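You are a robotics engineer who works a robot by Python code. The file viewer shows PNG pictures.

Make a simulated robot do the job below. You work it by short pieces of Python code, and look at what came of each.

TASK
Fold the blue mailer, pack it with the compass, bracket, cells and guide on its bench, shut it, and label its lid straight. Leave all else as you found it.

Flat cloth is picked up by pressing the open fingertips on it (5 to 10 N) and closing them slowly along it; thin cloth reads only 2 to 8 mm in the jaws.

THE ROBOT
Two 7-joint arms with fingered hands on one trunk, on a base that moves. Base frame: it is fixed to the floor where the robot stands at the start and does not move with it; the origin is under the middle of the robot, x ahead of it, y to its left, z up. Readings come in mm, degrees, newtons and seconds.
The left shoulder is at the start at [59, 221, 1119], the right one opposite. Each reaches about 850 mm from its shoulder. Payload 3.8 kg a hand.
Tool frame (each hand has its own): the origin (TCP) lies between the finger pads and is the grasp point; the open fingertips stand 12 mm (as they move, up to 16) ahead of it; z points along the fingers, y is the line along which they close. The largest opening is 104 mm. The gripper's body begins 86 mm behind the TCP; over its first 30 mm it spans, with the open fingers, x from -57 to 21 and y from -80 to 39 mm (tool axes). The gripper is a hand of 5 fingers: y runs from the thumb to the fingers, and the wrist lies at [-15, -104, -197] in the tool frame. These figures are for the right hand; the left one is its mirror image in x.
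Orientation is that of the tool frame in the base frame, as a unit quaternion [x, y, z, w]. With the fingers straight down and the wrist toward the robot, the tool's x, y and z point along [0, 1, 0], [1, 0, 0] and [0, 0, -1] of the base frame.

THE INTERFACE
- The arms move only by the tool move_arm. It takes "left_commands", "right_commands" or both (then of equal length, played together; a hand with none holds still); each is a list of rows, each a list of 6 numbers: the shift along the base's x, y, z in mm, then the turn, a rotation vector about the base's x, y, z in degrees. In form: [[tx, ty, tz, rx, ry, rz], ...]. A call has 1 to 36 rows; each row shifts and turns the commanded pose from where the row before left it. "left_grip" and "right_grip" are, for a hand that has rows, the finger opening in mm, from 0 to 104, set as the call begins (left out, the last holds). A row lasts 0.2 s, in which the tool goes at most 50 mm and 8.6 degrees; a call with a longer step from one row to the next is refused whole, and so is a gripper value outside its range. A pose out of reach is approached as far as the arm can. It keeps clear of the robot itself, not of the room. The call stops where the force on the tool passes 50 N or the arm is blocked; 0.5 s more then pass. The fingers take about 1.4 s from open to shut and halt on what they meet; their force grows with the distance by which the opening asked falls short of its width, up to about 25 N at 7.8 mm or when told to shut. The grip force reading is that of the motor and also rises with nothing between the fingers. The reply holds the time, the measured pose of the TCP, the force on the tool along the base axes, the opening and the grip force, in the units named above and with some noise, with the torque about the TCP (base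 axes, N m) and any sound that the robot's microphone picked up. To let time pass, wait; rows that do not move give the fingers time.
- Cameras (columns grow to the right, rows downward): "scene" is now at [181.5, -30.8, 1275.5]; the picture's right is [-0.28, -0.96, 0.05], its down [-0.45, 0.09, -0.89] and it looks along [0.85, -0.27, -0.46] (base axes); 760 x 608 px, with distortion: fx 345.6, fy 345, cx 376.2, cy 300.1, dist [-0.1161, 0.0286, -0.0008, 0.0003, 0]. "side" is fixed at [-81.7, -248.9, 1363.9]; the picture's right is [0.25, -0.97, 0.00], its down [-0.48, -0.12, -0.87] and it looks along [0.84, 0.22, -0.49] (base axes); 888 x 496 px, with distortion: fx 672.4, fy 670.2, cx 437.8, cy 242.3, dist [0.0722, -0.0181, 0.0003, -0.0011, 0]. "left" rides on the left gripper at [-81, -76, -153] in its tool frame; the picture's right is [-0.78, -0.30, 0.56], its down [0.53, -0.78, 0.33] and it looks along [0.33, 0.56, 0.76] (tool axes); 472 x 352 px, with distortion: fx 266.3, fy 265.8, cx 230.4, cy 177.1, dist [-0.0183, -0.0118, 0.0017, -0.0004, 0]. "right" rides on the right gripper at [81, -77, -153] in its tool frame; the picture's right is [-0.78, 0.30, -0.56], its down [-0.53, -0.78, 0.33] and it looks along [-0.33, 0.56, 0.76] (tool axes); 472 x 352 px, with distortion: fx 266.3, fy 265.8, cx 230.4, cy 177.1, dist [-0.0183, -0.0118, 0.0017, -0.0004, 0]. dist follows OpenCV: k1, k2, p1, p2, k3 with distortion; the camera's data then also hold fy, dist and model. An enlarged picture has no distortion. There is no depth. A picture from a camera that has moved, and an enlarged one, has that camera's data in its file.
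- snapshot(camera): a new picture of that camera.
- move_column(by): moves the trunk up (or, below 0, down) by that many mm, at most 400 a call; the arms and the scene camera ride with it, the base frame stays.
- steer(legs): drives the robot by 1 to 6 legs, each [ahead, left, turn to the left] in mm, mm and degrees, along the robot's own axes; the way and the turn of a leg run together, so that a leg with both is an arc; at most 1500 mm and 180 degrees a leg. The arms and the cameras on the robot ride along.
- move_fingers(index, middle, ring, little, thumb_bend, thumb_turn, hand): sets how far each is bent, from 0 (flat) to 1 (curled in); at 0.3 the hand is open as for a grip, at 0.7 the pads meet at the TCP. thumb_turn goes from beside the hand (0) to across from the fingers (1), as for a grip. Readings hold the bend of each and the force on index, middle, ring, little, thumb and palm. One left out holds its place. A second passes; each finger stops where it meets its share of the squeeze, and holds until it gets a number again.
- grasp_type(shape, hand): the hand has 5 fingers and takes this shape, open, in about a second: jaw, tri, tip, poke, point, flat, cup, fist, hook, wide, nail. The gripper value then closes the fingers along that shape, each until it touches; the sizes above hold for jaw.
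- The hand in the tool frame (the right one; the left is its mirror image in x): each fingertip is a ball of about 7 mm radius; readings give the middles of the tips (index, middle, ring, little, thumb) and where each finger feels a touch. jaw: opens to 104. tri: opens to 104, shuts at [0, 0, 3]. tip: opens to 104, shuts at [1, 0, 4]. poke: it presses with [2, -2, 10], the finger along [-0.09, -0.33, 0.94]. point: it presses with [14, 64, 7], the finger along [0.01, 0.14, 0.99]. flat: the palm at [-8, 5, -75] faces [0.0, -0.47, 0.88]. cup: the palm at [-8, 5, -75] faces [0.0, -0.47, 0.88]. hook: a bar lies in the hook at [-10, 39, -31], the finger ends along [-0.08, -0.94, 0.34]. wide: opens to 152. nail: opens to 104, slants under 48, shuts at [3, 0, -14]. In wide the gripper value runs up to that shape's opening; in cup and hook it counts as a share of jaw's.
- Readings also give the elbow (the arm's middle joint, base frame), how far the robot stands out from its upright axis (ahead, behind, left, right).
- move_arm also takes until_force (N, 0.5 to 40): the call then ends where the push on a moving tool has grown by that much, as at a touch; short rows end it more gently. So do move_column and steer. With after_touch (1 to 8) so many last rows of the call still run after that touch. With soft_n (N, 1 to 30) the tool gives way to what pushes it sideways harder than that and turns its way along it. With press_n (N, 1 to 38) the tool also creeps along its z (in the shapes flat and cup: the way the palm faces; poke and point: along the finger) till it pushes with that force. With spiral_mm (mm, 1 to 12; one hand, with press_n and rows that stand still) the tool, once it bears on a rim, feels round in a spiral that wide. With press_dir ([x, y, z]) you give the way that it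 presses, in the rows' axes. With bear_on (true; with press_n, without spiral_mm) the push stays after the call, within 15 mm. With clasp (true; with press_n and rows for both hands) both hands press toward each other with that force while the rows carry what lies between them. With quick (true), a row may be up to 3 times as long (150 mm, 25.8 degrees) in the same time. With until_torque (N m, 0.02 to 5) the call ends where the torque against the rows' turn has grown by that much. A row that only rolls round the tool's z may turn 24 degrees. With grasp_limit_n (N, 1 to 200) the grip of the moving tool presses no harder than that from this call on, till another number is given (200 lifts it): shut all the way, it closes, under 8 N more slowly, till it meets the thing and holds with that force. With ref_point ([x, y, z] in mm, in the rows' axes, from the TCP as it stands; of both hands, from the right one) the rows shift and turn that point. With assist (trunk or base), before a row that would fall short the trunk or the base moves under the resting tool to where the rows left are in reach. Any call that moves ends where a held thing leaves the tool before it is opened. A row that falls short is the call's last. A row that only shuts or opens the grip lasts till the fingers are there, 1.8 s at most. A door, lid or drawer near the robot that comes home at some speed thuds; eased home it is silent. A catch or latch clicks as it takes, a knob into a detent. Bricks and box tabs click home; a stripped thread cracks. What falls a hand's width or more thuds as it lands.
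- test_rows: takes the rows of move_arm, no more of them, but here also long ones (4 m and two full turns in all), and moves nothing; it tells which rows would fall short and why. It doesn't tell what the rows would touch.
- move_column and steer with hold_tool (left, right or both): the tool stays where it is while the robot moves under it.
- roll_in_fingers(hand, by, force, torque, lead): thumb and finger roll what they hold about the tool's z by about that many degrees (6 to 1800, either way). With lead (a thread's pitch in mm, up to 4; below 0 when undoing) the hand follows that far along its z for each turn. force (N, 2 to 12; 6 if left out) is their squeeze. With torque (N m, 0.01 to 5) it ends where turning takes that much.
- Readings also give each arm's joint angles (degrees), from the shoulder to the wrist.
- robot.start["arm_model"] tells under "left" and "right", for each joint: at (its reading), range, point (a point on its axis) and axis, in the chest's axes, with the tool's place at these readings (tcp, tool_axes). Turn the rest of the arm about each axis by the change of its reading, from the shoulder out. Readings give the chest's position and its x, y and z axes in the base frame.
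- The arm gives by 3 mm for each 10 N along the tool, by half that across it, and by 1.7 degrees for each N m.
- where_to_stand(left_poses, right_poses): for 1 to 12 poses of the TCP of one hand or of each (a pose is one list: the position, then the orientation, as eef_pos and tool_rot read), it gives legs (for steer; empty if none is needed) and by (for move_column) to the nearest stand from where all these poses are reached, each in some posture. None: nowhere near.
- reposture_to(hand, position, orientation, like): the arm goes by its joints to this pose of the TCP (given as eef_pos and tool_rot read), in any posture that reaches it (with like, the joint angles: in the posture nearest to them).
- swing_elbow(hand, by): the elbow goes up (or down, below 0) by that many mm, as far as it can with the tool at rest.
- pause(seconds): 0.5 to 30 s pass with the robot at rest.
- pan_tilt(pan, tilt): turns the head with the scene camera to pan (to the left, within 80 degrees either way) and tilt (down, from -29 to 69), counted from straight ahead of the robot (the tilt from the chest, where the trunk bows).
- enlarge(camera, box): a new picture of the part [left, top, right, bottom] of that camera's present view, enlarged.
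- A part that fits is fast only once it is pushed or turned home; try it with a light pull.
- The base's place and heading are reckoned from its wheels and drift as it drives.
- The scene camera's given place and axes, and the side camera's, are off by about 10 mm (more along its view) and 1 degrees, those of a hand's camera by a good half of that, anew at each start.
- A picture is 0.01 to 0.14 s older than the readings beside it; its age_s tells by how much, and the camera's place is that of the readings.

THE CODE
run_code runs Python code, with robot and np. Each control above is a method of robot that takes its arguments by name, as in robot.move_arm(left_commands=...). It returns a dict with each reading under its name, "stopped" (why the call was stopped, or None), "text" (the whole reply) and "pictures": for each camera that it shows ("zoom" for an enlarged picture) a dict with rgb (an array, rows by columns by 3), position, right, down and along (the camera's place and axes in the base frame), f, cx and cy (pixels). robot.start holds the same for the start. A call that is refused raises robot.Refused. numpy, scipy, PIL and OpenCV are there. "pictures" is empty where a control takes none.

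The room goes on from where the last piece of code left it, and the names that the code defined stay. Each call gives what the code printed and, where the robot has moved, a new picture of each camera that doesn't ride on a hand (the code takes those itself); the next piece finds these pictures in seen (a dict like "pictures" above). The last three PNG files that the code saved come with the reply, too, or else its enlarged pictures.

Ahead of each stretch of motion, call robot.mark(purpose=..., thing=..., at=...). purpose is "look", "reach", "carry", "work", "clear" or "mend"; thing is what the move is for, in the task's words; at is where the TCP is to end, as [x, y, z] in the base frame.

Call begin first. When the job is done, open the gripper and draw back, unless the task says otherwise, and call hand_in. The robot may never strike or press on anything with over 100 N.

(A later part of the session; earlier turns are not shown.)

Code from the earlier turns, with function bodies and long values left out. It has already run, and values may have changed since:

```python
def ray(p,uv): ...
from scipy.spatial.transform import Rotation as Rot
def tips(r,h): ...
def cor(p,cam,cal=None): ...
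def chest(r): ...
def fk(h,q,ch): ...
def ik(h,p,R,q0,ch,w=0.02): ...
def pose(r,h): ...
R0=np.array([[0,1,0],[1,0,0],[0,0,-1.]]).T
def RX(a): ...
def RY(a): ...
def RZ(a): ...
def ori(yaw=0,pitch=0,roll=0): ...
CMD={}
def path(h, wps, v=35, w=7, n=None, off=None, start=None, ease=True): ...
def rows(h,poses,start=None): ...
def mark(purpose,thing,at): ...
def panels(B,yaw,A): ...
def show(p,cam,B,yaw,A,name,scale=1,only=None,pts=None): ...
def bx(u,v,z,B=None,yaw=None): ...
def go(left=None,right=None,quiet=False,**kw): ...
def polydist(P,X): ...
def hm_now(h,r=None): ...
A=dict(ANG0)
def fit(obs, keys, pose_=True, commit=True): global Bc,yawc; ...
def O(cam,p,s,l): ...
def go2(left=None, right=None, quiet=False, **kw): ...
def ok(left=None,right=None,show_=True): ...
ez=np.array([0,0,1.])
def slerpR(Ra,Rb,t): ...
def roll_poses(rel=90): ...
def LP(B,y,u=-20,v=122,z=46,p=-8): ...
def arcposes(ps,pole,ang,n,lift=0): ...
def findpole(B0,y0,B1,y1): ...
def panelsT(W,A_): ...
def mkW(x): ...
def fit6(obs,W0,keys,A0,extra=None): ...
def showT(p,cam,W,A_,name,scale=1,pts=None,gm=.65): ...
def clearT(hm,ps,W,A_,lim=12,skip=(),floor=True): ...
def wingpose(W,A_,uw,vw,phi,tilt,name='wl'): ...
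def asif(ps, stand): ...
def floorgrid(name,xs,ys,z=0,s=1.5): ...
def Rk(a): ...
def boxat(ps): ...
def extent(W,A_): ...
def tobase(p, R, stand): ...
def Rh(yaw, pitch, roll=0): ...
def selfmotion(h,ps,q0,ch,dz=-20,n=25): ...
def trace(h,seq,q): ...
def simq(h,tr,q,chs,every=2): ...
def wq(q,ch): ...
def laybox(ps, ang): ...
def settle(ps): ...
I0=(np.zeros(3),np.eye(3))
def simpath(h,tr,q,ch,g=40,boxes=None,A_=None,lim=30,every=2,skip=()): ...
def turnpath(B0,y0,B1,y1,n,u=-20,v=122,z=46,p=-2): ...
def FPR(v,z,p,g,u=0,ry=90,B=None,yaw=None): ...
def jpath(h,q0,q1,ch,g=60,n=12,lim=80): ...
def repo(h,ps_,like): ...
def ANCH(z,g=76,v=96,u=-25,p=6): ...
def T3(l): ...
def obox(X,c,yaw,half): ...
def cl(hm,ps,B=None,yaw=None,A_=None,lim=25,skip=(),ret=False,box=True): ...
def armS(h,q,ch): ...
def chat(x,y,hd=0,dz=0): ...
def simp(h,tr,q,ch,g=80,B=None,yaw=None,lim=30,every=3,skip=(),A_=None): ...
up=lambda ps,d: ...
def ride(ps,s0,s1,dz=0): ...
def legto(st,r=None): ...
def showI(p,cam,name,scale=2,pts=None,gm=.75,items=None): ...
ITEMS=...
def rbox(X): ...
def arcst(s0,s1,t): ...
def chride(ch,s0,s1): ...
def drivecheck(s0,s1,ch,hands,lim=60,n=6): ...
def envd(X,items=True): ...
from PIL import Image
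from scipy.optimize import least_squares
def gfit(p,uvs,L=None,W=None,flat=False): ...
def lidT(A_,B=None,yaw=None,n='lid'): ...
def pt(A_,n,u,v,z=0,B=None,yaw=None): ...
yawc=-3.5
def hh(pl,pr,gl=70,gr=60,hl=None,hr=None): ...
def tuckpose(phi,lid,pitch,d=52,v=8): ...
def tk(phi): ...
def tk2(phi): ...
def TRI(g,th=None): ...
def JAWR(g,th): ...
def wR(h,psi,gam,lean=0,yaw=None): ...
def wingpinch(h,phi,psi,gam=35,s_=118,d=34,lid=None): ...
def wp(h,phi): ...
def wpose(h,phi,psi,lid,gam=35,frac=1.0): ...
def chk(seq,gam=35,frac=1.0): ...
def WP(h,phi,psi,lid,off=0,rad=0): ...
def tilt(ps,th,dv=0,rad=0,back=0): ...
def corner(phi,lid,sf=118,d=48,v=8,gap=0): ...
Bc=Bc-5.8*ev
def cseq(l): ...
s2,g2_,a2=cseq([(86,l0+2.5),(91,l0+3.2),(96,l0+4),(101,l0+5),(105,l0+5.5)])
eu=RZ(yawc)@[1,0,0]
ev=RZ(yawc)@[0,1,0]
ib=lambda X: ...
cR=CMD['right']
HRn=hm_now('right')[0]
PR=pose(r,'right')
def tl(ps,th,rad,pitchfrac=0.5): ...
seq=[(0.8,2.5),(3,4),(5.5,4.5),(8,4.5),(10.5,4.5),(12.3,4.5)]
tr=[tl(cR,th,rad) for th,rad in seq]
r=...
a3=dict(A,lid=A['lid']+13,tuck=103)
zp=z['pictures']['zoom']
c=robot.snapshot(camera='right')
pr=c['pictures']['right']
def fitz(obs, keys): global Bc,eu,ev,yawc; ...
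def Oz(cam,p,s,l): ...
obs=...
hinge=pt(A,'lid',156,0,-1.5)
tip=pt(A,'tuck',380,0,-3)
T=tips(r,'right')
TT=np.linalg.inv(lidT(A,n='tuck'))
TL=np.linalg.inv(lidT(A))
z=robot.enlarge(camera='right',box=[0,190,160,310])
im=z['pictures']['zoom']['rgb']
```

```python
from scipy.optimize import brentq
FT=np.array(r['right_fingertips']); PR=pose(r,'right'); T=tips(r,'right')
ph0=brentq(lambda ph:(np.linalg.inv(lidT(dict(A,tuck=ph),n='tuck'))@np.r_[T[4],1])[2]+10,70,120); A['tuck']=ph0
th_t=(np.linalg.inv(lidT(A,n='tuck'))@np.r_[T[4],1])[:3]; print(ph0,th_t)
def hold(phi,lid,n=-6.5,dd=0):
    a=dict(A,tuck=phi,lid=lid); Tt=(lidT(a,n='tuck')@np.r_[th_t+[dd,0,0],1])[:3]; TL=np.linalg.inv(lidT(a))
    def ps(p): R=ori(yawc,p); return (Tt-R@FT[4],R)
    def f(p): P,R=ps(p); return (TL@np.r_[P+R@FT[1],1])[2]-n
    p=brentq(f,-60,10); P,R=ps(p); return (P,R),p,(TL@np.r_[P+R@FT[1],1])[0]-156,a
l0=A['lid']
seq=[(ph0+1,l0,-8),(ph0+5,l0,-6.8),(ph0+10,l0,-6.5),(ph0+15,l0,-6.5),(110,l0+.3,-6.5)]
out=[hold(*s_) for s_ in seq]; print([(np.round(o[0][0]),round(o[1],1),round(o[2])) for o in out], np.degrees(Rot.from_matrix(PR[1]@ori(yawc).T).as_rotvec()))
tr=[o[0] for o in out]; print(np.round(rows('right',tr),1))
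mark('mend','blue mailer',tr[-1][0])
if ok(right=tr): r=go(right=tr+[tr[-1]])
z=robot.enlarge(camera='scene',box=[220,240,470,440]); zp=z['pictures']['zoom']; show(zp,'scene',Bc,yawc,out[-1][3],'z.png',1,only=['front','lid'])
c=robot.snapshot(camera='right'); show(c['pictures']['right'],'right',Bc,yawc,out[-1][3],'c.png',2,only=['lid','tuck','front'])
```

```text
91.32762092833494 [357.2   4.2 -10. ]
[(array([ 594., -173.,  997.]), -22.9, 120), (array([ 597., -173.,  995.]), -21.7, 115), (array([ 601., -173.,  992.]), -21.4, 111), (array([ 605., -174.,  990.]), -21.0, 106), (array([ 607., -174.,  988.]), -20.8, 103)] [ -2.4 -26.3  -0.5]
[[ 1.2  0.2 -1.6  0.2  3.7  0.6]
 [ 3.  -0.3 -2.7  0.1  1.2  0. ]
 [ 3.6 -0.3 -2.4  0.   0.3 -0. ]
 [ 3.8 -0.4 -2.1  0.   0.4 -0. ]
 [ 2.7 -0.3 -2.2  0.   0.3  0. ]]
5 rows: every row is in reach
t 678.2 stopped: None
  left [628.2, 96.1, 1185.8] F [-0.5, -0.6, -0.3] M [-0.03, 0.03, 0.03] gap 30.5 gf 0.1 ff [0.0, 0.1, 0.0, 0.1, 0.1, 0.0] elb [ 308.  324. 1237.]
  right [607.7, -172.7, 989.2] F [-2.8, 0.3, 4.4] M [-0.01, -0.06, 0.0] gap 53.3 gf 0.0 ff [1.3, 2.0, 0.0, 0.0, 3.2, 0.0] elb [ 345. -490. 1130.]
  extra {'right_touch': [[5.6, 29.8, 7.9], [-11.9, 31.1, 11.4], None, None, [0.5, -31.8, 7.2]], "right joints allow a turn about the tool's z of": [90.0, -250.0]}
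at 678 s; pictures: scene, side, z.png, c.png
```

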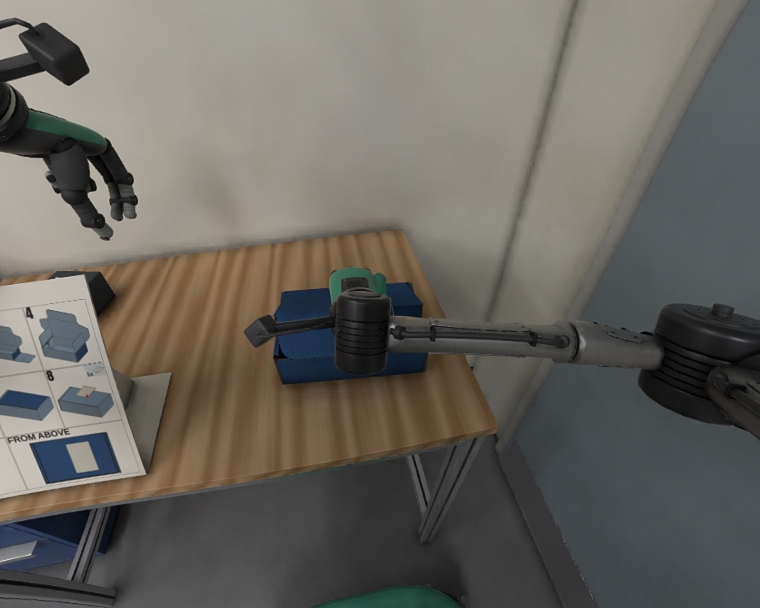

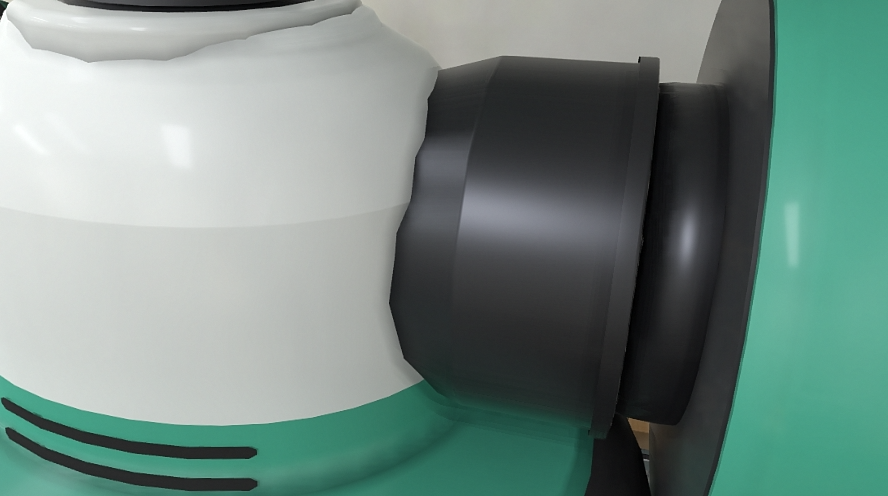

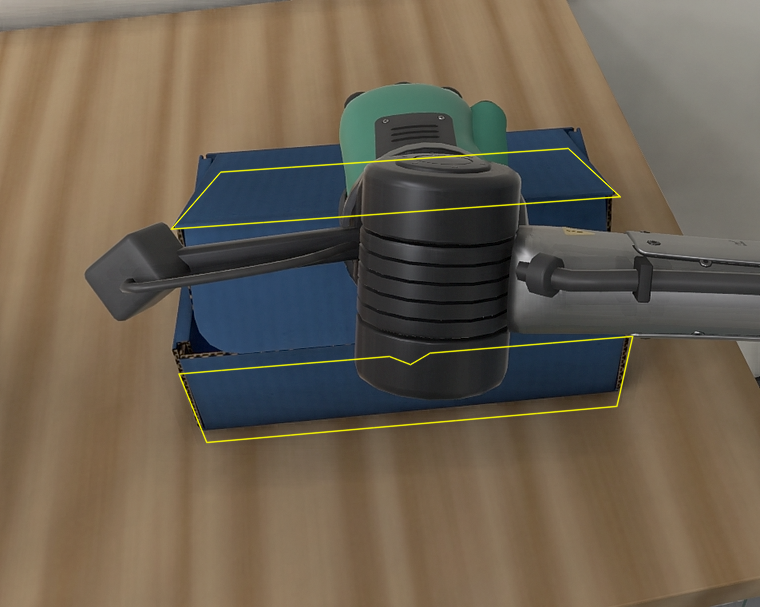

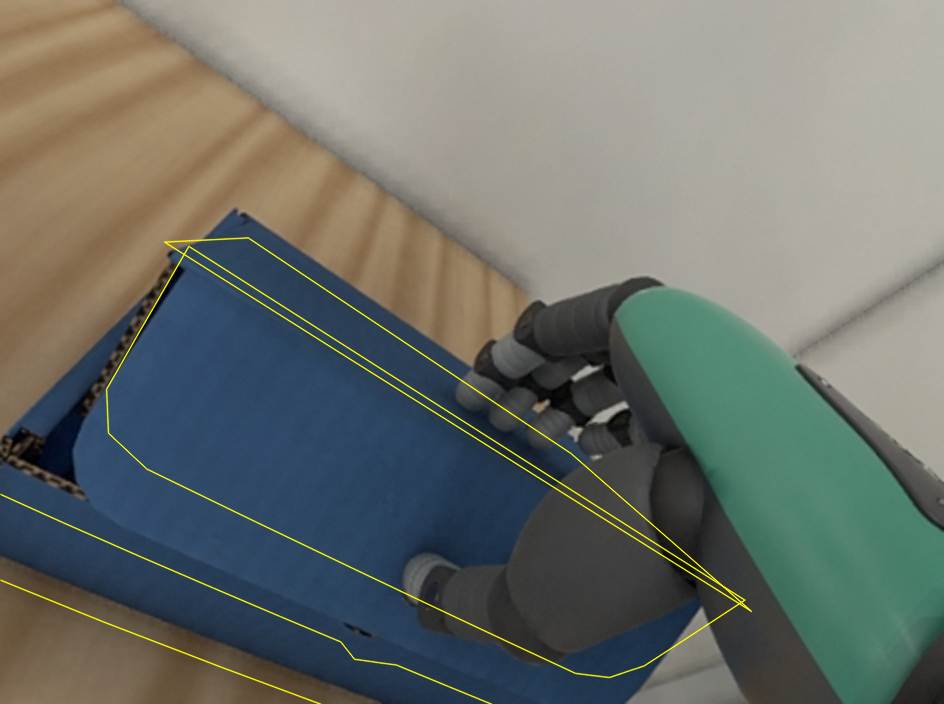

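```python
pr=c['pictures']['right']; A.update(lid=62,tuck=88)
obs=Oz('scene',zp,1,[(175,228,'lid',309.5,114.5,-1.5),(616,196,'lid',309.5,-114.5,-1.5),(178,355,'front',-156,122.5,-1.5),(201,430,'base',-80,125.5,-3),(616,392,'base',-80,-125.5,-3),(219,155,'lid',156,114.5,-3),(566,130,'lid',156,-114.5,-3)])
obs+=Oz('right',pr,2,[(169,252,'lid',309.5,114.5,-1.5),(122,524,'tuck',380,90,-3),(5,458,'front',-156,122,-1.5),(85,408,'wl',280,182,-1.5),(237,211,'sl',80,203,-3)])
fitz(obs,['front','back','lid','tuck'])
show(pr,'right',Bc,yawc,A,'c.png',2,only=['lid','tuck','front','wl'])
hinge=pt(A,'lid',156,0,-1.5)
T=tips(r,'right'); FT=np.array(r['right_fingertips'])
ph0=brentq(lambda ph:(np.linalg.inv(lidT(dict(A,tuck=ph),n='tuck'))@np.r_[T[4],1])[2]+10,60,120); print('thumb-based',ph0)
for ph in (A['tuck'],ph0,100,108):
    tip=pt(dict(A,tuck=ph),'tuck',380,0,-3); print(round(ph),'tip',ib(tip),'r',round(np.linalg.norm(tip-hinge)))
print('wall',ib(pt(A,'front',-156,0,0)),np.linalg.norm(pt(A,'front',-156,0,0)-hinge))
TT=np.linalg.inv(lidT(dict(A,tuck=ph0),n='tuck')); TL=np.linalg.inv(lidT(A))
print('thumb on tuck',(TT@np.r_[T[4],1])[:3]-[309.5,0,0],'finger on lid',(TL@np.r_[T[1],1])[:3]-[156,0,0],ib(T[4]), r['right_bend'])
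z=robot.enlarge(camera='scene',box=[265,315,335,385]); im=z['pictures']['zoom']['rgb']; Image.fromarray(np.clip((im/255.)**0.6*270,0,255).astype('u1')).save('a.png')
```

```text
fit [ 659.3 -182.6  863.3] -5.1 {'front': np.float64(84.3), 'back': np.float64(90.3), 'lid': np.float64(62.9), 'tuck': np.float64(84.5)} res [ 0.4  0.  -0.8 -0.2  1.5  1.3  1.1  0.4  0.9  0.8  1.  -0.6 -1.7  0.4  0.4 -0.8 -2.6 -1.1  0.6 -1.1  0.2  2.2  0.6 -2. ]
thumb-based 92.18645995307334
84 tip [-97.4   0.   85.8] r 176
92 tip [-89.2   0.   81.1] r 168
100 tip [-80.2   0.   77.6] r 159
108 tip [-70.7   0.   75.2] r 149
wall [-85.1   0.   75.3] 163.67995121368847
thumb on tuck [ 41.9   5.5 -10. ] finger on lid [114.   -5.9 -10.4] [-83.6   5.5 110.1] [0.5, 0.5, 0.5, 0.5, 0.5, 1.0]
at 678 s; pictures: c.png, a.png
```

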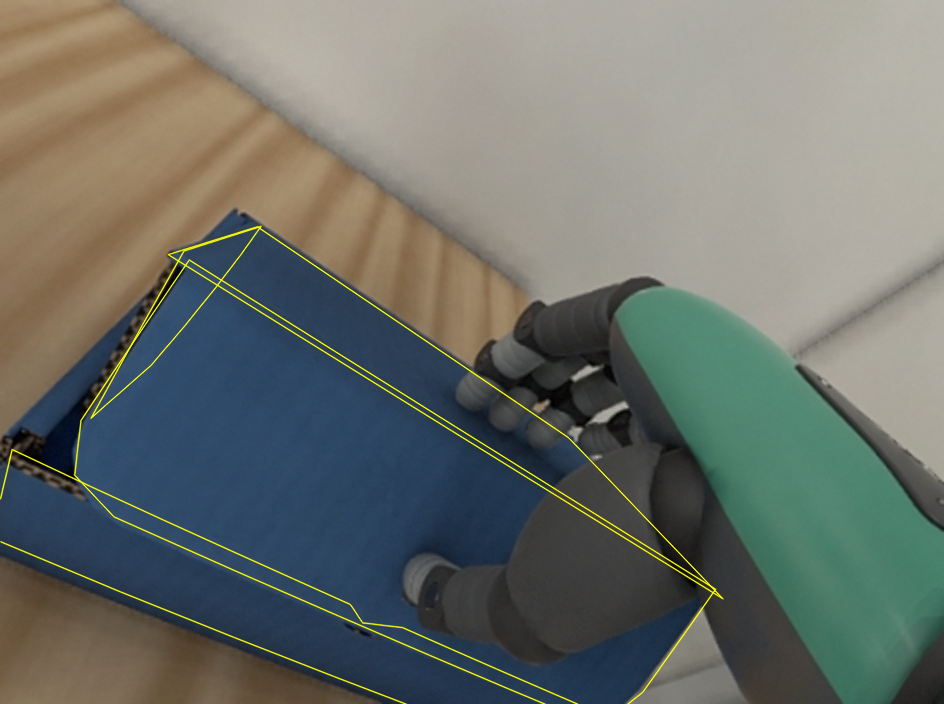

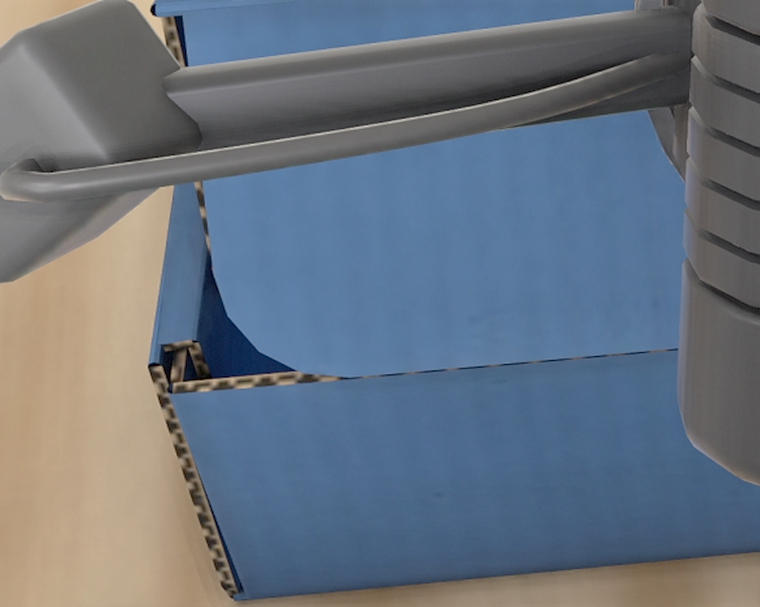

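```python
A['tuck']=87; PR=pose(r,'right'); cR=CMD['right']
TT=np.linalg.inv(lidT(A,n='tuck')); TL=np.linalg.inv(lidT(A))
th_t=(TT@np.r_[T[4],1])[:3]; fi_l=(TL@np.r_[(T[0]+T[1])/2,1])[:3]; print(th_t,fi_l)
fm=(FT[0]+FT[1])/2; g_now=fm[1]-FT[4][1]
def stick(phi,lid,bias=0,ds=0):
    a=dict(A,tuck=phi,lid=lid); Tt=(lidT(a,n='tuck')@np.r_[th_t,1])[:3]; F=(lidT(a)@np.r_[fi_l+[ds,0,bias],1])[:3]
    y=F-Tt; y=y-(y@ev)*ev; g=np.linalg.norm(y); pit=-np.degrees(np.arctan2(y[2],y@eu)); return (F+Tt)/2,pit,g
m0,p0,g0_=stick(A['tuck'],A['lid'])
def sp(phi,lid,bias=0,ds=0):
    m,p,g=stick(phi,lid,bias,ds); M=Rot.from_rotvec(np.radians(p-p0)*ev).as_matrix()
    return (m+M@(cR[0]-m0),M@cR[1]),g-g0_
l0=A['lid']
up_=[sp(87,l0-t,0.8*t/4)[0] for t in (1.3,2.8,4)]
sq=[sp(ph,l0-4+t,b_,d_) for ph,t,b_,d_ in ((100,0.3,2,1),(105,0.8,2.3,2),(106,1,2.5,2))]
print([round(x[1],1) for x in sq]); print(np.round(rows('right',up_+[x[0] for x in sq]),1))
r=go2(right=up_)
r=go2(right=[x[0] for x in sq]+[sq[-1][0]],right_grip=round(r['right_finger_gap']+sq[-1][1]),grasp_limit_n=12)
a3=dict(A,lid=l0-3,tuck=106)
z=robot.enlarge(camera='scene',box=[220,240,470,440]); zp=z['pictures']['zoom']; show(zp,'scene',Bc,yawc,a3,'z.png',1,only=['front','lid'])
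c=robot.snapshot(camera='right'); show(c['pictures']['right'],'right',Bc,yawc,a3,'c.png',2,only=['lid','tuck','front'])
```

```text
[352.    5.5  -6.2] [270.3   2.8 -10. ]
[np.float64(-7.9), np.float64(-11.1), np.float64(-11.8)]
[[ 1.1 -0.1  2.8  0.1  1.4 -0. ]
 [ 1.3 -0.1  3.3  0.1  1.7  0. ]
 [ 1.1 -0.1  2.6  0.1  1.3  0. ]
 [ 2.7 -0.2 -3.7 -0.6 -7.2 -0. ]
 [ 0.6 -0.1 -1.8 -0.3 -3.9  0. ]
 [ 0.1 -0.  -0.7 -0.1 -0.7 -0. ]]
t 679.3 stopped: None
  left [628.6, 95.8, 1185.8] F [-0.6, 0.5, -0.1] M [0.02, -0.02, 0.03] gap 30.5 gf 0.1 ff [0.1, 0.0, 0.0, 0.0, 0.0, 0.0] elb [ 308.  324. 1237.]
  right [611.5, -173.7, 997.9] F [-1.9, -0.6, 2.2] M [-0.02, 0.0, 0.02] gap 50.6 gf 0.1 ff [0.6, 1.5, 0.0, 0.1, 2.4, 0.1] elb [ 348. -484. 1133.]
  extra {'right_touch': [[7.4, 28.1, 7.6], [-14.5, 30.6, 11.5], None, None, [0.2, -28.7, 7.2]], "right joints allow a turn about the tool's z of": [90.0, -240.0]}
t 680.6 stopped: None
  left [628.4, 96.0, 1185.9] F [-0.3, -0.2, 0.3] M [0.02, 0.0, -0.01] gap 30.5 gf 0.0 ff [0.0, 0.0, 0.0, 0.0, 0.0, 0.1] elb [ 308.  324. 1237.]
  right [615.4, -174.5, 992.2] F [-2.4, -1.0, 2.1] M [-0.04, 0.04, 0.04] gap 43.9 gf 5.2 ff [1.5, 0.7, 0.9, 0.0, 4.1, 0.1] elb [ 342. -491. 1122.]
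  extra {'right_touch': [[5.5, 24.1, 7.0], [-11.2, 23.8, 7.2], [-27.5, 22.0, 4.0], None, [-0.4, -24.4, 7.7]], "right joints allow a turn about the tool's z of": [50.0, -260.0]}
at 681 s; pictures: scene, side, z.png, c.png
```

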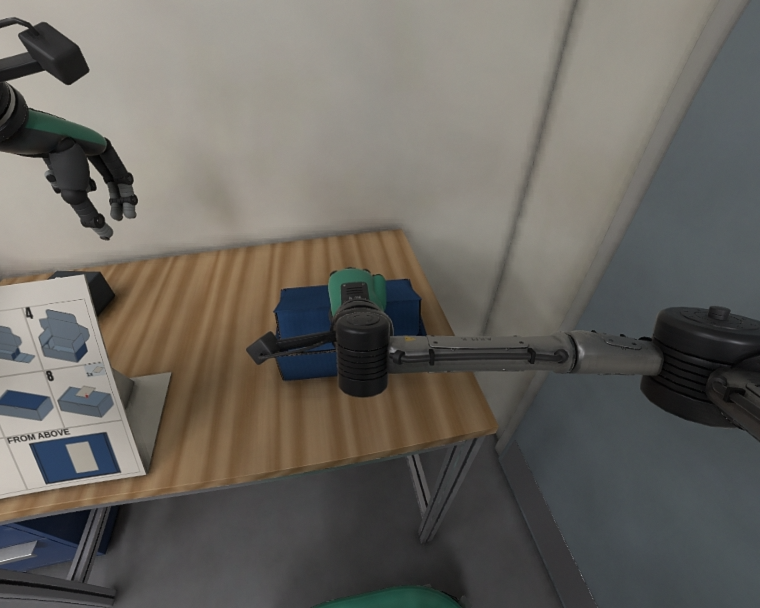

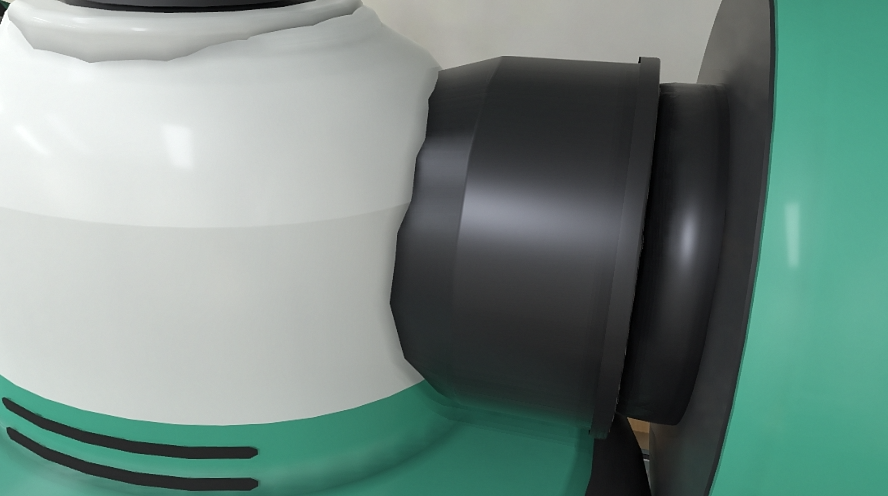

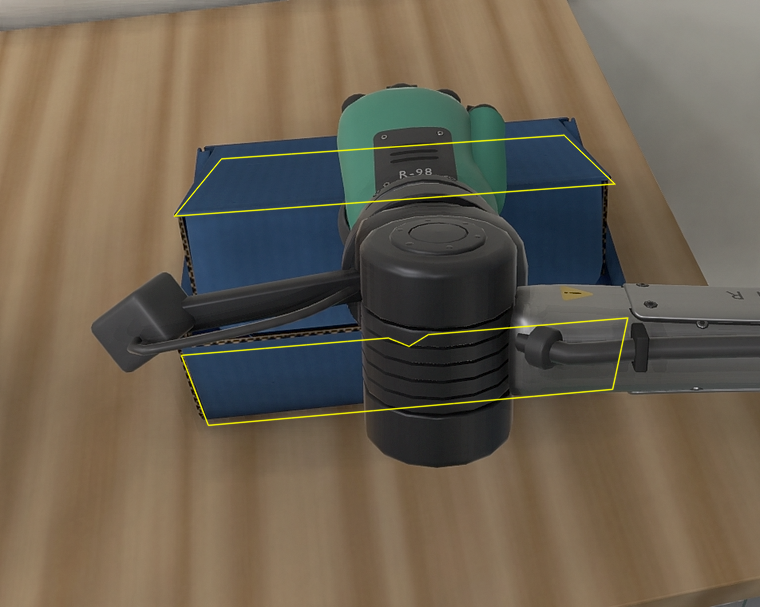

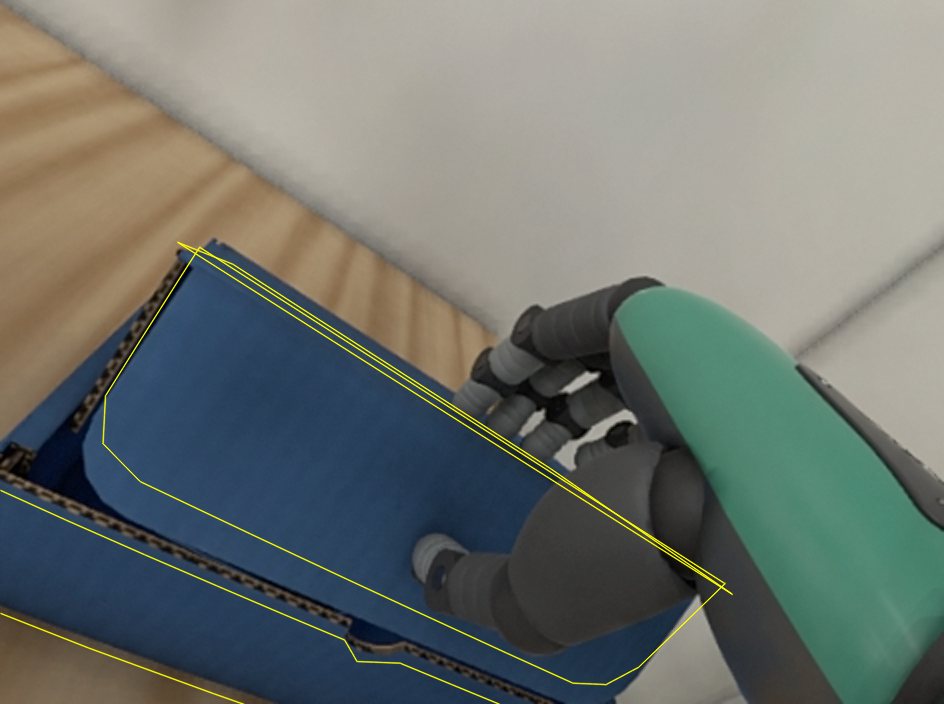

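```python
pr=c['pictures']['right']; A.update(lid=61,tuck=92)
obs=Oz('scene',zp,1,[(176,215,'lid',309.5,114.5,-1.5),(612,183,'lid',309.5,-114.5,-1.5),(203,419,'base',-80,125.5,-3),(218,146,'lid',156,114.5,-3),(562,119,'lid',156,-114.5,-3)])
obs+=Oz('right',pr,2,[(179,251,'lid',309.5,114.5,-1.5),(127,523,'tuck',380,90,-3),(0,472,'front',-156,122,-1.5),(77,428,'wl',280,182,-1.5),(216,241,'sl',80,203,-3),(350,622,'front',-156,11,-1.5),(405,644,'front',-156,-11,-1.5)])
fitz(obs,['front','back','lid','tuck'])
hinge=pt(A,'lid',156,0,-1.5)
T=tips(r,'right'); FT=np.array(r['right_fingertips'])
for ph in (A['tuck'],96,100,108):
    tip=pt(dict(A,tuck=ph),'tuck',380,0,-3); print(round(ph),'tip',ib(tip),'r',round(np.linalg.norm(tip-hinge)))
print('wall',ib(pt(A,'front',-156,0,0)),np.linalg.norm(pt(A,'front',-156,0,0)-hinge))
TT=np.linalg.inv(lidT(A,n='tuck')); TL=np.linalg.inv(lidT(A))
print('thumb on tuck',(TT@np.r_[T[4],1])[:3]-[309.5,0,0],'finger on lid',(TL@np.r_[T[1],1])[:3]-[156,0,0],ib(T[4]), r['right_bend'])
# could the left hand stand behind the back wall?
ql=np.array(r['left_joint angles']); chB=chest(r); HRn=hm_now('right')[0]
for yw,pi,ro,v in [(-70,0,0,40),(-60,-15,0,40),(-45,-15,-15,45),(-30,-10,-25,50),(-90,0,-15,40)]:
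    R=RZ(yawc)@RY(pi)@RX(ro)@RZ(yw)@R0; P=bx(90,v,66)-R@np.array([-8.6,7,4]); q,e,er=ik('left',P,R,ql,chB)
    print(yw,pi,ro,np.round(q),round(e),cl(TRI(0),(P,R),lim=25),'|',cl(armS('left',q,chB),I0,lim=50),hh((P,R),pose(r,'right'),hl=TRI(0),hr=HRn))
```

```text
fit [ 667.9 -183.4  863.3] -4.4 {'front': np.float64(83.8), 'back': np.float64(89.6), 'lid': np.float64(63.5), 'tuck': np.float64(87.8)} res [ 1.4  0.5 -0.1 -1.   1.5  0.7  1.5 -0.1 -1.5  1.   0.2  0.1 -2.2 -0.9 -0.1 -0.4  0.4  0.7  0.5 -0.9 -0.2  0.1 -0.8  0.2]
88 tip [-93.    0.   84.1] r 173
96 tip [-83.9   0.   79.6] r 163
100 tip [-79.3  -0.   77.9] r 159
108 tip [-69.7  -0.   75.5] r 149
wall [-85.8   0.   75.2] 165.3451189601346
thumb on tuck [37.8  4.8 -2.2] finger on lid [122.9  -6.3 -10.4] [-76.4   4.8 112.3] [0.54, 0.53, 0.55, 0.56, 0.53, 1.0]
-70 0 0 [ 78.  -7. -50.  11.  81. -60. -69.] 14 back:thumb-1 lid:thumb-1 |  (66, np.str_('cam'), np.str_('indexP'))
-60 -15 0 [ 68.   9. -63.  46.  76. -46. -45.] 0 back:thumbD-8 lid:thumb-9 |  (31, np.str_('cam'), np.str_('palm'))
-45 -15 -15 [ 60.  15. -55.  53.  82. -37. -39.] 0 back:thumbD-7 lid:thumb-9 tuck:cam20 wl:thumb11 il:thumb21 |  (50, np.str_('cam'), np.str_('palm'))
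-30 -10 -25 [ 57.  16. -53.  54.  82. -34. -22.] 0 back:thumbD-8 lid:thumb-11 wl:thumb5 sl:thumb20 il:thumb15 | board:fore46 (53, np.str_('cam'), np.str_('palm'))
-90 0 -15 [ 75.  -4. -42.  11.  91. -67. -95.] 30 back:indexD2 lid:indexD2 wl:thumb25 |  (102, np.str_('palm'), np.str_('indexM'))
at 681 s; pictures: none, as the robot has not moved
```

```python
cR=CMD['right']; M=Rot.from_rotvec(np.radians(-5)*ev).as_matrix()
tgt=(cR[0]+1.8*eu+0.6*ez,M@cR[1])
r=go2(right=[tgt]*3,right_grip=27,grasp_limit_n=12)
a3=dict(A,tuck=104)
z=robot.enlarge(camera='scene',box=[220,240,470,440]); zp=z['pictures']['zoom']; show(zp,'scene',Bc,yawc,a3,'z.png',1,only=['front','lid'])
c=robot.snapshot(camera='right'); show(c['pictures']['right'],'right',Bc,yawc,a3,'c.png',2,only=['lid','tuck','front'])
```

```text
t 681.7 stopped: None
  left [628.6, 96.0, 1185.7] F [0.3, -0.3, -0.7] M [0.03, 0.0, -0.02] gap 30.5 gf 0.1 ff [0.0, 0.0, 0.1, 0.0, 0.0, 0.0] elb [ 308.  324. 1237.]
  right [616.7, -173.4, 991.6] F [-1.8, 0.0, 2.8] M [-0.02, 0.02, 0.0] gap 40.6 gf 5.2 ff [1.7, 1.1, 0.4, 0.1, 3.8, 0.1] elb [ 338. -490. 1120.]
  extra {'left_mean force': [-0.09, 0.2, -0.02], 'right_mean force': [-1.52, 0.12, 2.3], 'right_touch': [[6.3, 22.4, 5.8], [-11.0, 22.6, 6.9], [-27.5, 20.2, 3.1], None, [-0.3, -24.1, 7.6]], "right joints allow a turn about the tool's z of": [80.0, -90.0]}
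at 682 s; pictures: scene, side, z.png, c.png
```

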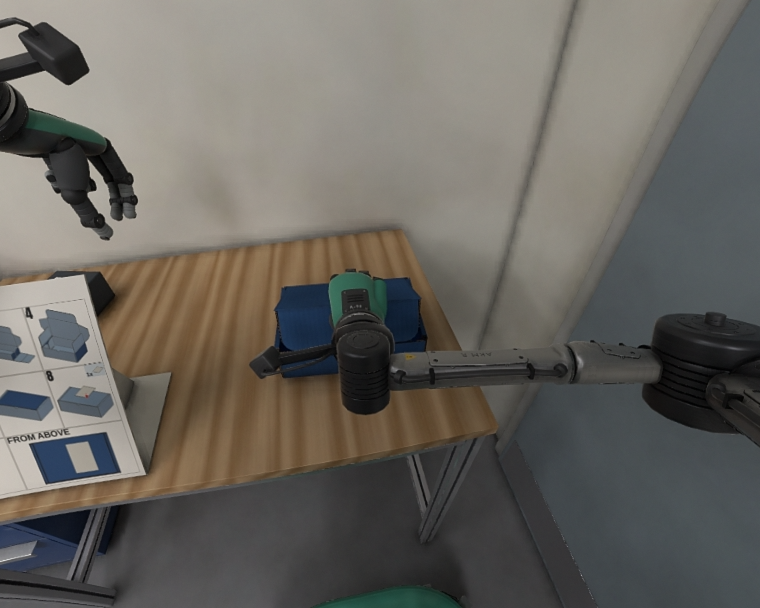

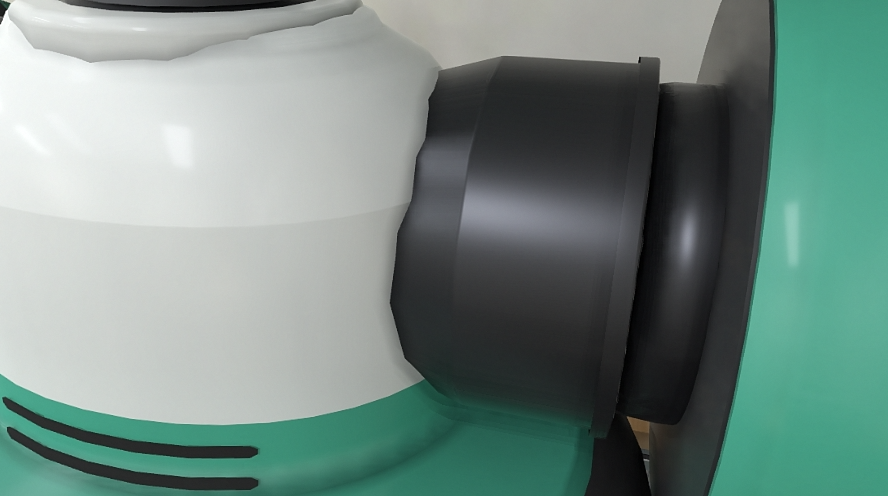

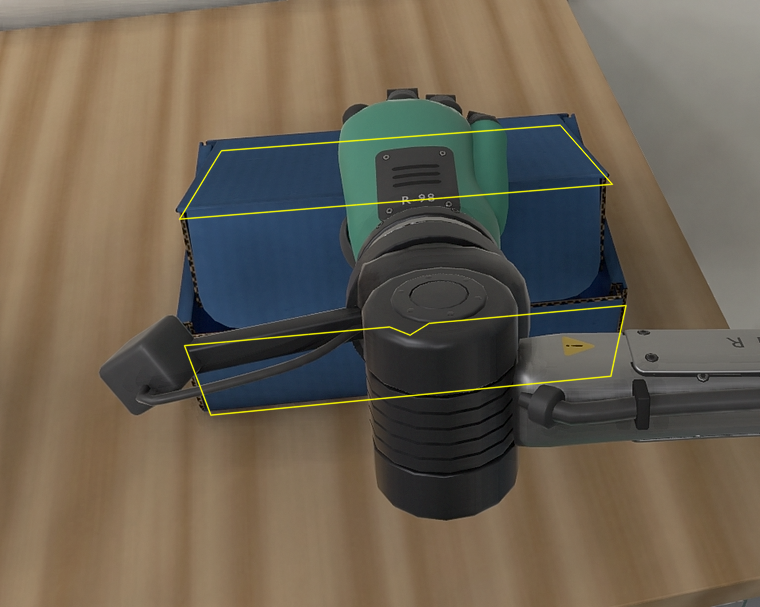

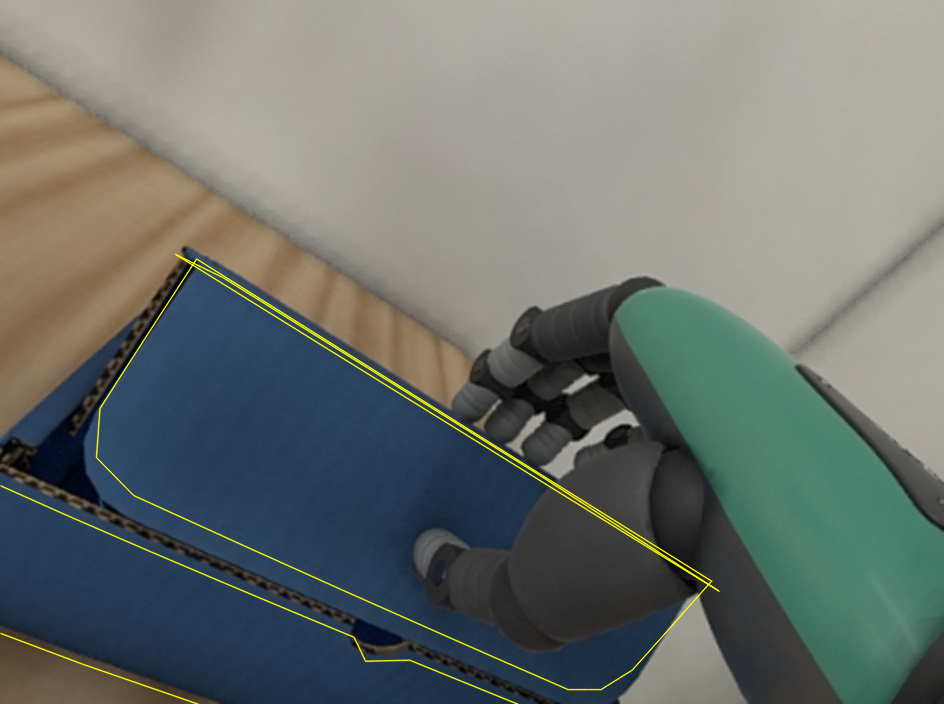

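```python
pr=c['pictures']['right']
obs=Oz('scene',zp,1,[(177,210,'lid',309.5,114.5,-1.5),(609,177,'lid',309.5,-114.5,-1.5),(205,411,'base',-80,125.5,-3),(219,141,'lid',156,114.5,-3),(560,114,'lid',156,-114.5,-3),(621,296,'front',-156,-122.5,-1.5)])
obs+=Oz('right',pr,2,[(184,248,'lid',309.5,114.5,-1.5),(127,519,'tuck',380,90,-3),(0,465,'front',-156,122,-1.5),(73,433,'wl',280,182,-1.5),(355,621,'front',-156,11,-1.5),(410,645,'front',-156,-11,-1.5)])
fitz(obs,['front','back','lid','tuck'])
ITEMS['stack']=(tuple(Bc+0*eu+27*ev+22*ez),yawc,(38,64,22))
ql=np.array(r['left_joint angles']); chB=chest(r); HRn=hm_now('right')[0]; PR=pose(r,'right')
PN={n:v for n,v in panels(Bc,yawc,A).items() if n in('lid','back','sl','tuck','wl')}
def boxcl(hm,ps,excl):
    S,N=hm; X=ps[0]+S[:,:3]@ps[1].T; m=np.array([n not in excl for n in N]); best=(999,'')
    for n,(P,T_) in PN.items():
        d=(polydist(P-1.5*T_[:3,2],X)-S[:,3]-1.5); d=np.where(m,d,999)
        if d.min()<best[0]: best=(round(d.min()),n+':'+N[d.argmin()])
    return best
res=[]
for g in (100,):
  hm=TRI(g); it=np.array([-8.6,g/2+7,4])
  for yw in (-90,-75,-60):
    for pi in (-10,-20):
      for ro in (0,-15,10):
        for v in (20,40):
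          R=RZ(yawc)@RY(pi)@RX(ro)@RZ(yw)@R0; P=bx(92,v,62)-R@it; q,e,er=ik('left',P,R,[68,9,-63,46,76,-46,-45],chB)
          if e<1 and er<1: res.append((g,yw,pi,ro,v,round(q[3]),boxcl(hm,(P,R),('indexD',)),boxcl(hm,(P,R),()),hh((P,R),PR,hl=hm,hr=HRn)[0],cl(armS('left',q,chB),I0,lim=60,box=False)))
for x in res: print(x)
```

```text
fit [ 674.6 -183.8  863.3] -4.3 {'front': np.float64(84.2), 'back': np.float64(90.4), 'lid': np.float64(63.2), 'tuck': np.float64(89.8)} res [ 1.5  0.4  0.2 -0.6  0.8  0.1  0.9 -0.3 -1.5  0.8  1.2  0.5 -0.1 -0.5 -2.  -0.8 -0.2 -0.2 -0.2  0.5 -0.1 -0.2 -0.4 -0.5]
(100, -90, -20, 10, 40, 13, (-1, 'back:indexM'), (-1, 'back:indexM'), 86, '')
(100, -75, -10, 10, 20, 13, (-3, 'sl:thumbD'), (-3, 'sl:thumbD'), 61, '')
(100, -75, -10, 10, 40, 21, (2, 'lid:indexM'), (2, 'lid:indexM'), 79, '')
(100, -75, -20, 0, 20, 43, (-2, 'sl:thumbD'), (-2, 'sl:thumbD'), 78, '')
(100, -75, -20, 0, 40, 44, (-1, 'lid:indexM'), (-1, 'lid:indexM'), 88, 'board:fore54')
(100, -75, -20, -15, 20, 12, (-5, 'sl:thumbD'), (-5, 'sl:thumbD'), 93, 'board:fore57')
(100, -75, -20, -15, 40, 12, (-2, 'back:indexM'), (-2, 'back:indexM'), 105, 'board:fore41')
(100, -75, -20, 10, 20, 49, (-4, 'sl:thumbD'), (-4, 'sl:thumbD'), 54, '')
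(100, -75, -20, 10, 40, 50, (-1, 'lid:indexM'), (-1, 'lid:indexM'), 74, '')
(100, -60, -10, 0, 20, 48, (-10, 'sl:thumbD'), (-10, 'sl:thumbD'), 52, '')
(100, -60, -10, 0, 40, 49, (1, 'lid:indexM'), (1, 'lid:indexM'), 72, 'board:fore59')
(100, -60, -10, -15, 20, 37, (-10, 'sl:thumbD'), (-10, 'sl:thumbD'), 95, 'board:fore45')
(100, -60, -10, -15, 40, 37, (1, 'lid:indexM'), (1, 'lid:indexM'), 107, 'board:fore30')
(100, -60, -10, 10, 20, 50, (-6, 'wl:thumb'), (-6, 'wl:thumb'), 21, '')
(100, -60, -10, 10, 40, 52, (1, 'back:indexM'), (1, 'back:indexM'), 41, '')
(100, -60, -20, 0, 20, 60, (-12, 'wl:thumb'), (-12, 'wl:thumb'), 57, '')
(100, -60, -20, 0, 40, 61, (-2, 'lid:indexM'), (-2, 'lid:indexM'), 76, 'board:fore53')
(100, -60, -20, -15, 20, 48, (-11, 'sl:thumb'), (-11, 'sl:thumb'), 85, 'board:fore38')
(100, -60, -20, -15, 40, 48, (-2, 'lid:indexM'), (-2, 'lid:indexM'), 98, 'board:fore23')
(100, -60, -20, 10, 20, 64, (-11, 'wl:thumb'), (-11, 'wl:thumb'), 25, '')
(100, -60, -20, 10, 40, 65, (-2, 'lid:indexM'), (-2, 'lid:indexM'), 44, '')
at 682 s; pictures: none, as the robot has not moved
```

```python
hm=TRI(100); it=np.array([-8.6,57,4]); RL=RZ(yawc)@RY(-15)@RZ(-70)@R0
def Lp(u,v,z): return (bx(u,v,z)-RL@it,RL)
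wps=[((680,25,1130),slerpR(CMD['left'][1],RL,0.45)),Lp(106,62,150),Lp(103,48,95),Lp(102,46,60)]
trL=path('left',wps,v=28,w=7); q=ql.copy()
for i,ps in enumerate(trL):
    q,e,_=ik('left',*ps,q,chB)
    print(i,np.round(ps[0]),np.round(q),round(e),np.round(fk('left',q,chB)[2][3]),cl(hm,ps,lim=35,skip=('front','il','stack','base')),'|',cl(armS('left',q,chB),I0,lim=70),hh(ps,PR,hl=hm,hr=HRn)[0])
ok(left=trL)
for u in (96,93,90): print(u,boxcl(hm,Lp(u,46,60),()))
```

```text
0 [ 634.   88. 1181.] [ 85.  55. -58. 104.  68. -85.  35.] 0 [ 311.  319. 1236.]  |  191
1 [ 642.   76. 1172.] [ 83.  54. -59. 103.  69. -82.  29.] 0 [ 316.  315. 1232.]  |  187
2 [ 653.   60. 1161.] [ 82.  52. -59. 101.  69. -78.  23.] 0 [ 322.  309. 1226.]  |  183
3 [ 664.   45. 1148.] [ 81.  50. -60.  98.  70. -74.  16.] 0 [ 329.  301. 1220.]  |  182
4 [ 677.   29. 1134.] [ 80.  47. -61.  95.  71. -70.   8.] 0 [ 337.  291. 1213.]  |  173
5 [ 691.   13. 1119.] [ 79.  44. -61.  90.  73. -67.  -1.] 0 [ 347.  278. 1206.]  |  159
6 [ 708.   -2. 1105.] [ 78.  40. -61.  85.  76. -64. -11.] 0 [ 358.  262. 1200.]  |  150
7 [ 725.  -18. 1090.] [ 78.  35. -61.  77.  79. -63. -22.] 0 [ 370.  242. 1195.]  |  144
8 [ 743.  -32. 1075.] [ 77.  30. -61.  69.  82. -62. -34.] 0 [ 381.  218. 1191.]  |  140
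9 [ 759.  -47. 1058.] [ 77.  24. -61.  59.  85. -62. -46.] 0 [ 392.  191. 1188.]  |  136
10 [ 772.  -61. 1038.] [ 77.  18. -60.  50.  87. -61. -56.] 0 [ 400.  163. 1187.]  | board:fore69 132
11 [ 777.  -73. 1014.] [ 77.  15. -60.  44.  88. -60. -62.] 0 [ 403.  144. 1182.]  | board:fore64 127
12 [775. -81. 987.] [ 75.  13. -60.  42.  87. -58. -63.] 0 [ 401.  137. 1171.]  | board:fore59 116
13 [773. -86. 960.] [ 72.  12. -60.  40.  87. -55. -65.] 0 [ 399.  130. 1161.] back:indexD23 lid:indexD23 sl:thumbD26 | board:fore56 106
14 [772. -88. 937.] [ 71.  10. -60.  38.  88. -54. -68.] 0 [ 397.  123. 1153.] back:indexD13 lid:indexD13 wl:thumb32 sl:thumbD22 | board:fore57 103
15 [772. -88. 924.] [ 70.   9. -60.  36.  88. -53. -69.] 0 [ 396.  118. 1149.] back:indexM9 lid:indexM9 wl:thumb25 sl:thumb20 | board:fore57 103
16 rows: every row is in reach
96 (3, 'lid:indexM')
93 (0, 'lid:indexM')
90 (-3, 'back:indexM')
at 682 s; pictures: scene, side
```

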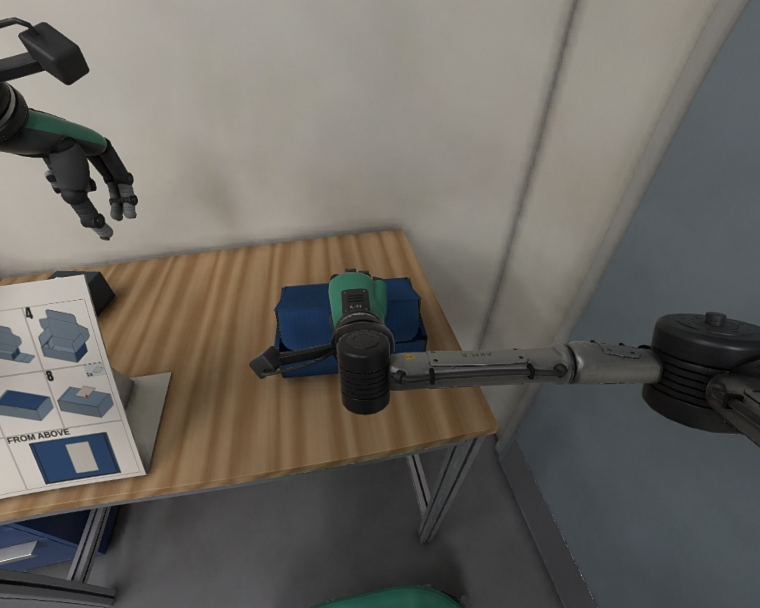

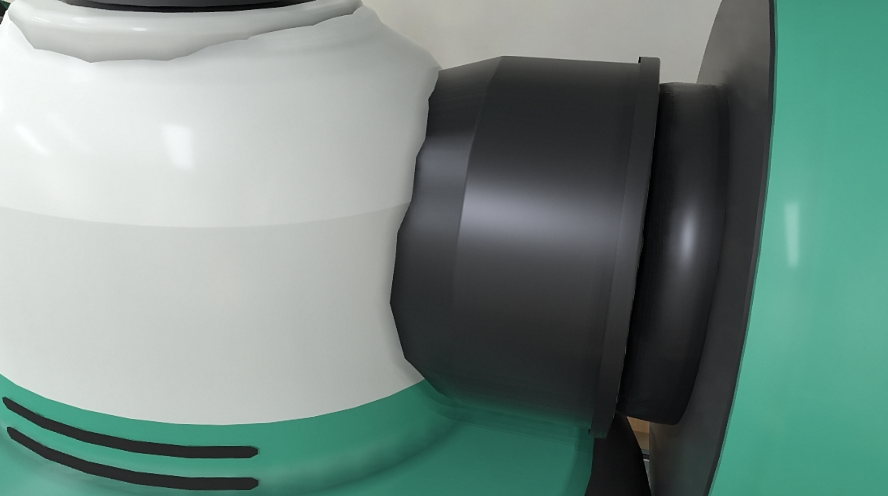

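```python
mark('mend','blue mailer',Lp(93,46,60)[0])
r=go2(left=trL,left_grip=100,quiet=True); print(r['left_joint angles'],r['left_elbow'])
tr=path('left',[(CMD['left'][0]-16*eu,RL)],v=2.5,ease=False)
r=go(left=tr,until_force=1.5)
print(ib(tips(r,'left')[0]))
b=robot.snapshot(camera='left'); show(b['pictures']['left'],'left',Bc,yawc,A,'b.png',2,only=['lid','tuck','front','sl'])
```

```text
[69.6, 10.9, -60.8, 38.4, 88.0, -52.1, -67.7] [395.1, 126.5, 1147.5]
left off by [9.9 0.1 0.7]
t 686.7 stopped: stopped in row 4 (left hand): the force on the tool changed by as much as was asked; the commanded pose now lies on the row's line, as far along as the tool got
  left [766.0, -87.0, 924.9] F [0.4, 0.7, -0.1] M [-0.01, 0.0, 0.03] gap 97.9 gf 0.1 ff [0.9, 0.0, 0.0, 0.0, 0.0, 0.1] elb [ 392.  131. 1144.]
  right [616.4, -173.3, 991.9] F [-0.1, -0.3, 1.8] M [-0.01, 0.01, 0.03] gap 39.6 gf 5.2 ff [1.7, 0.9, 0.6, 0.0, 3.4, 0.0] elb [ 338. -490. 1120.]
  extra {'left_touch': [[-15.5, 48.7, -12.7], None, None, None, None], 'right_touch': [[7.0, 22.4, 7.4], [-11.0, 22.4, 6.4], [-27.0, 20.8, 2.1], None, [0.0, -22.6, 7.3]], "left joints allow a turn about the tool's z of": [10.0, -100.0], 'stopped in row 4 (left hand)': "the force on the tool changed by as much as was asked; the commanded pose now lies on the row's line, as far along as the tool got"}
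[95.9 47.6 62.7]
at 687 s; pictures: scene, side, b.png
```

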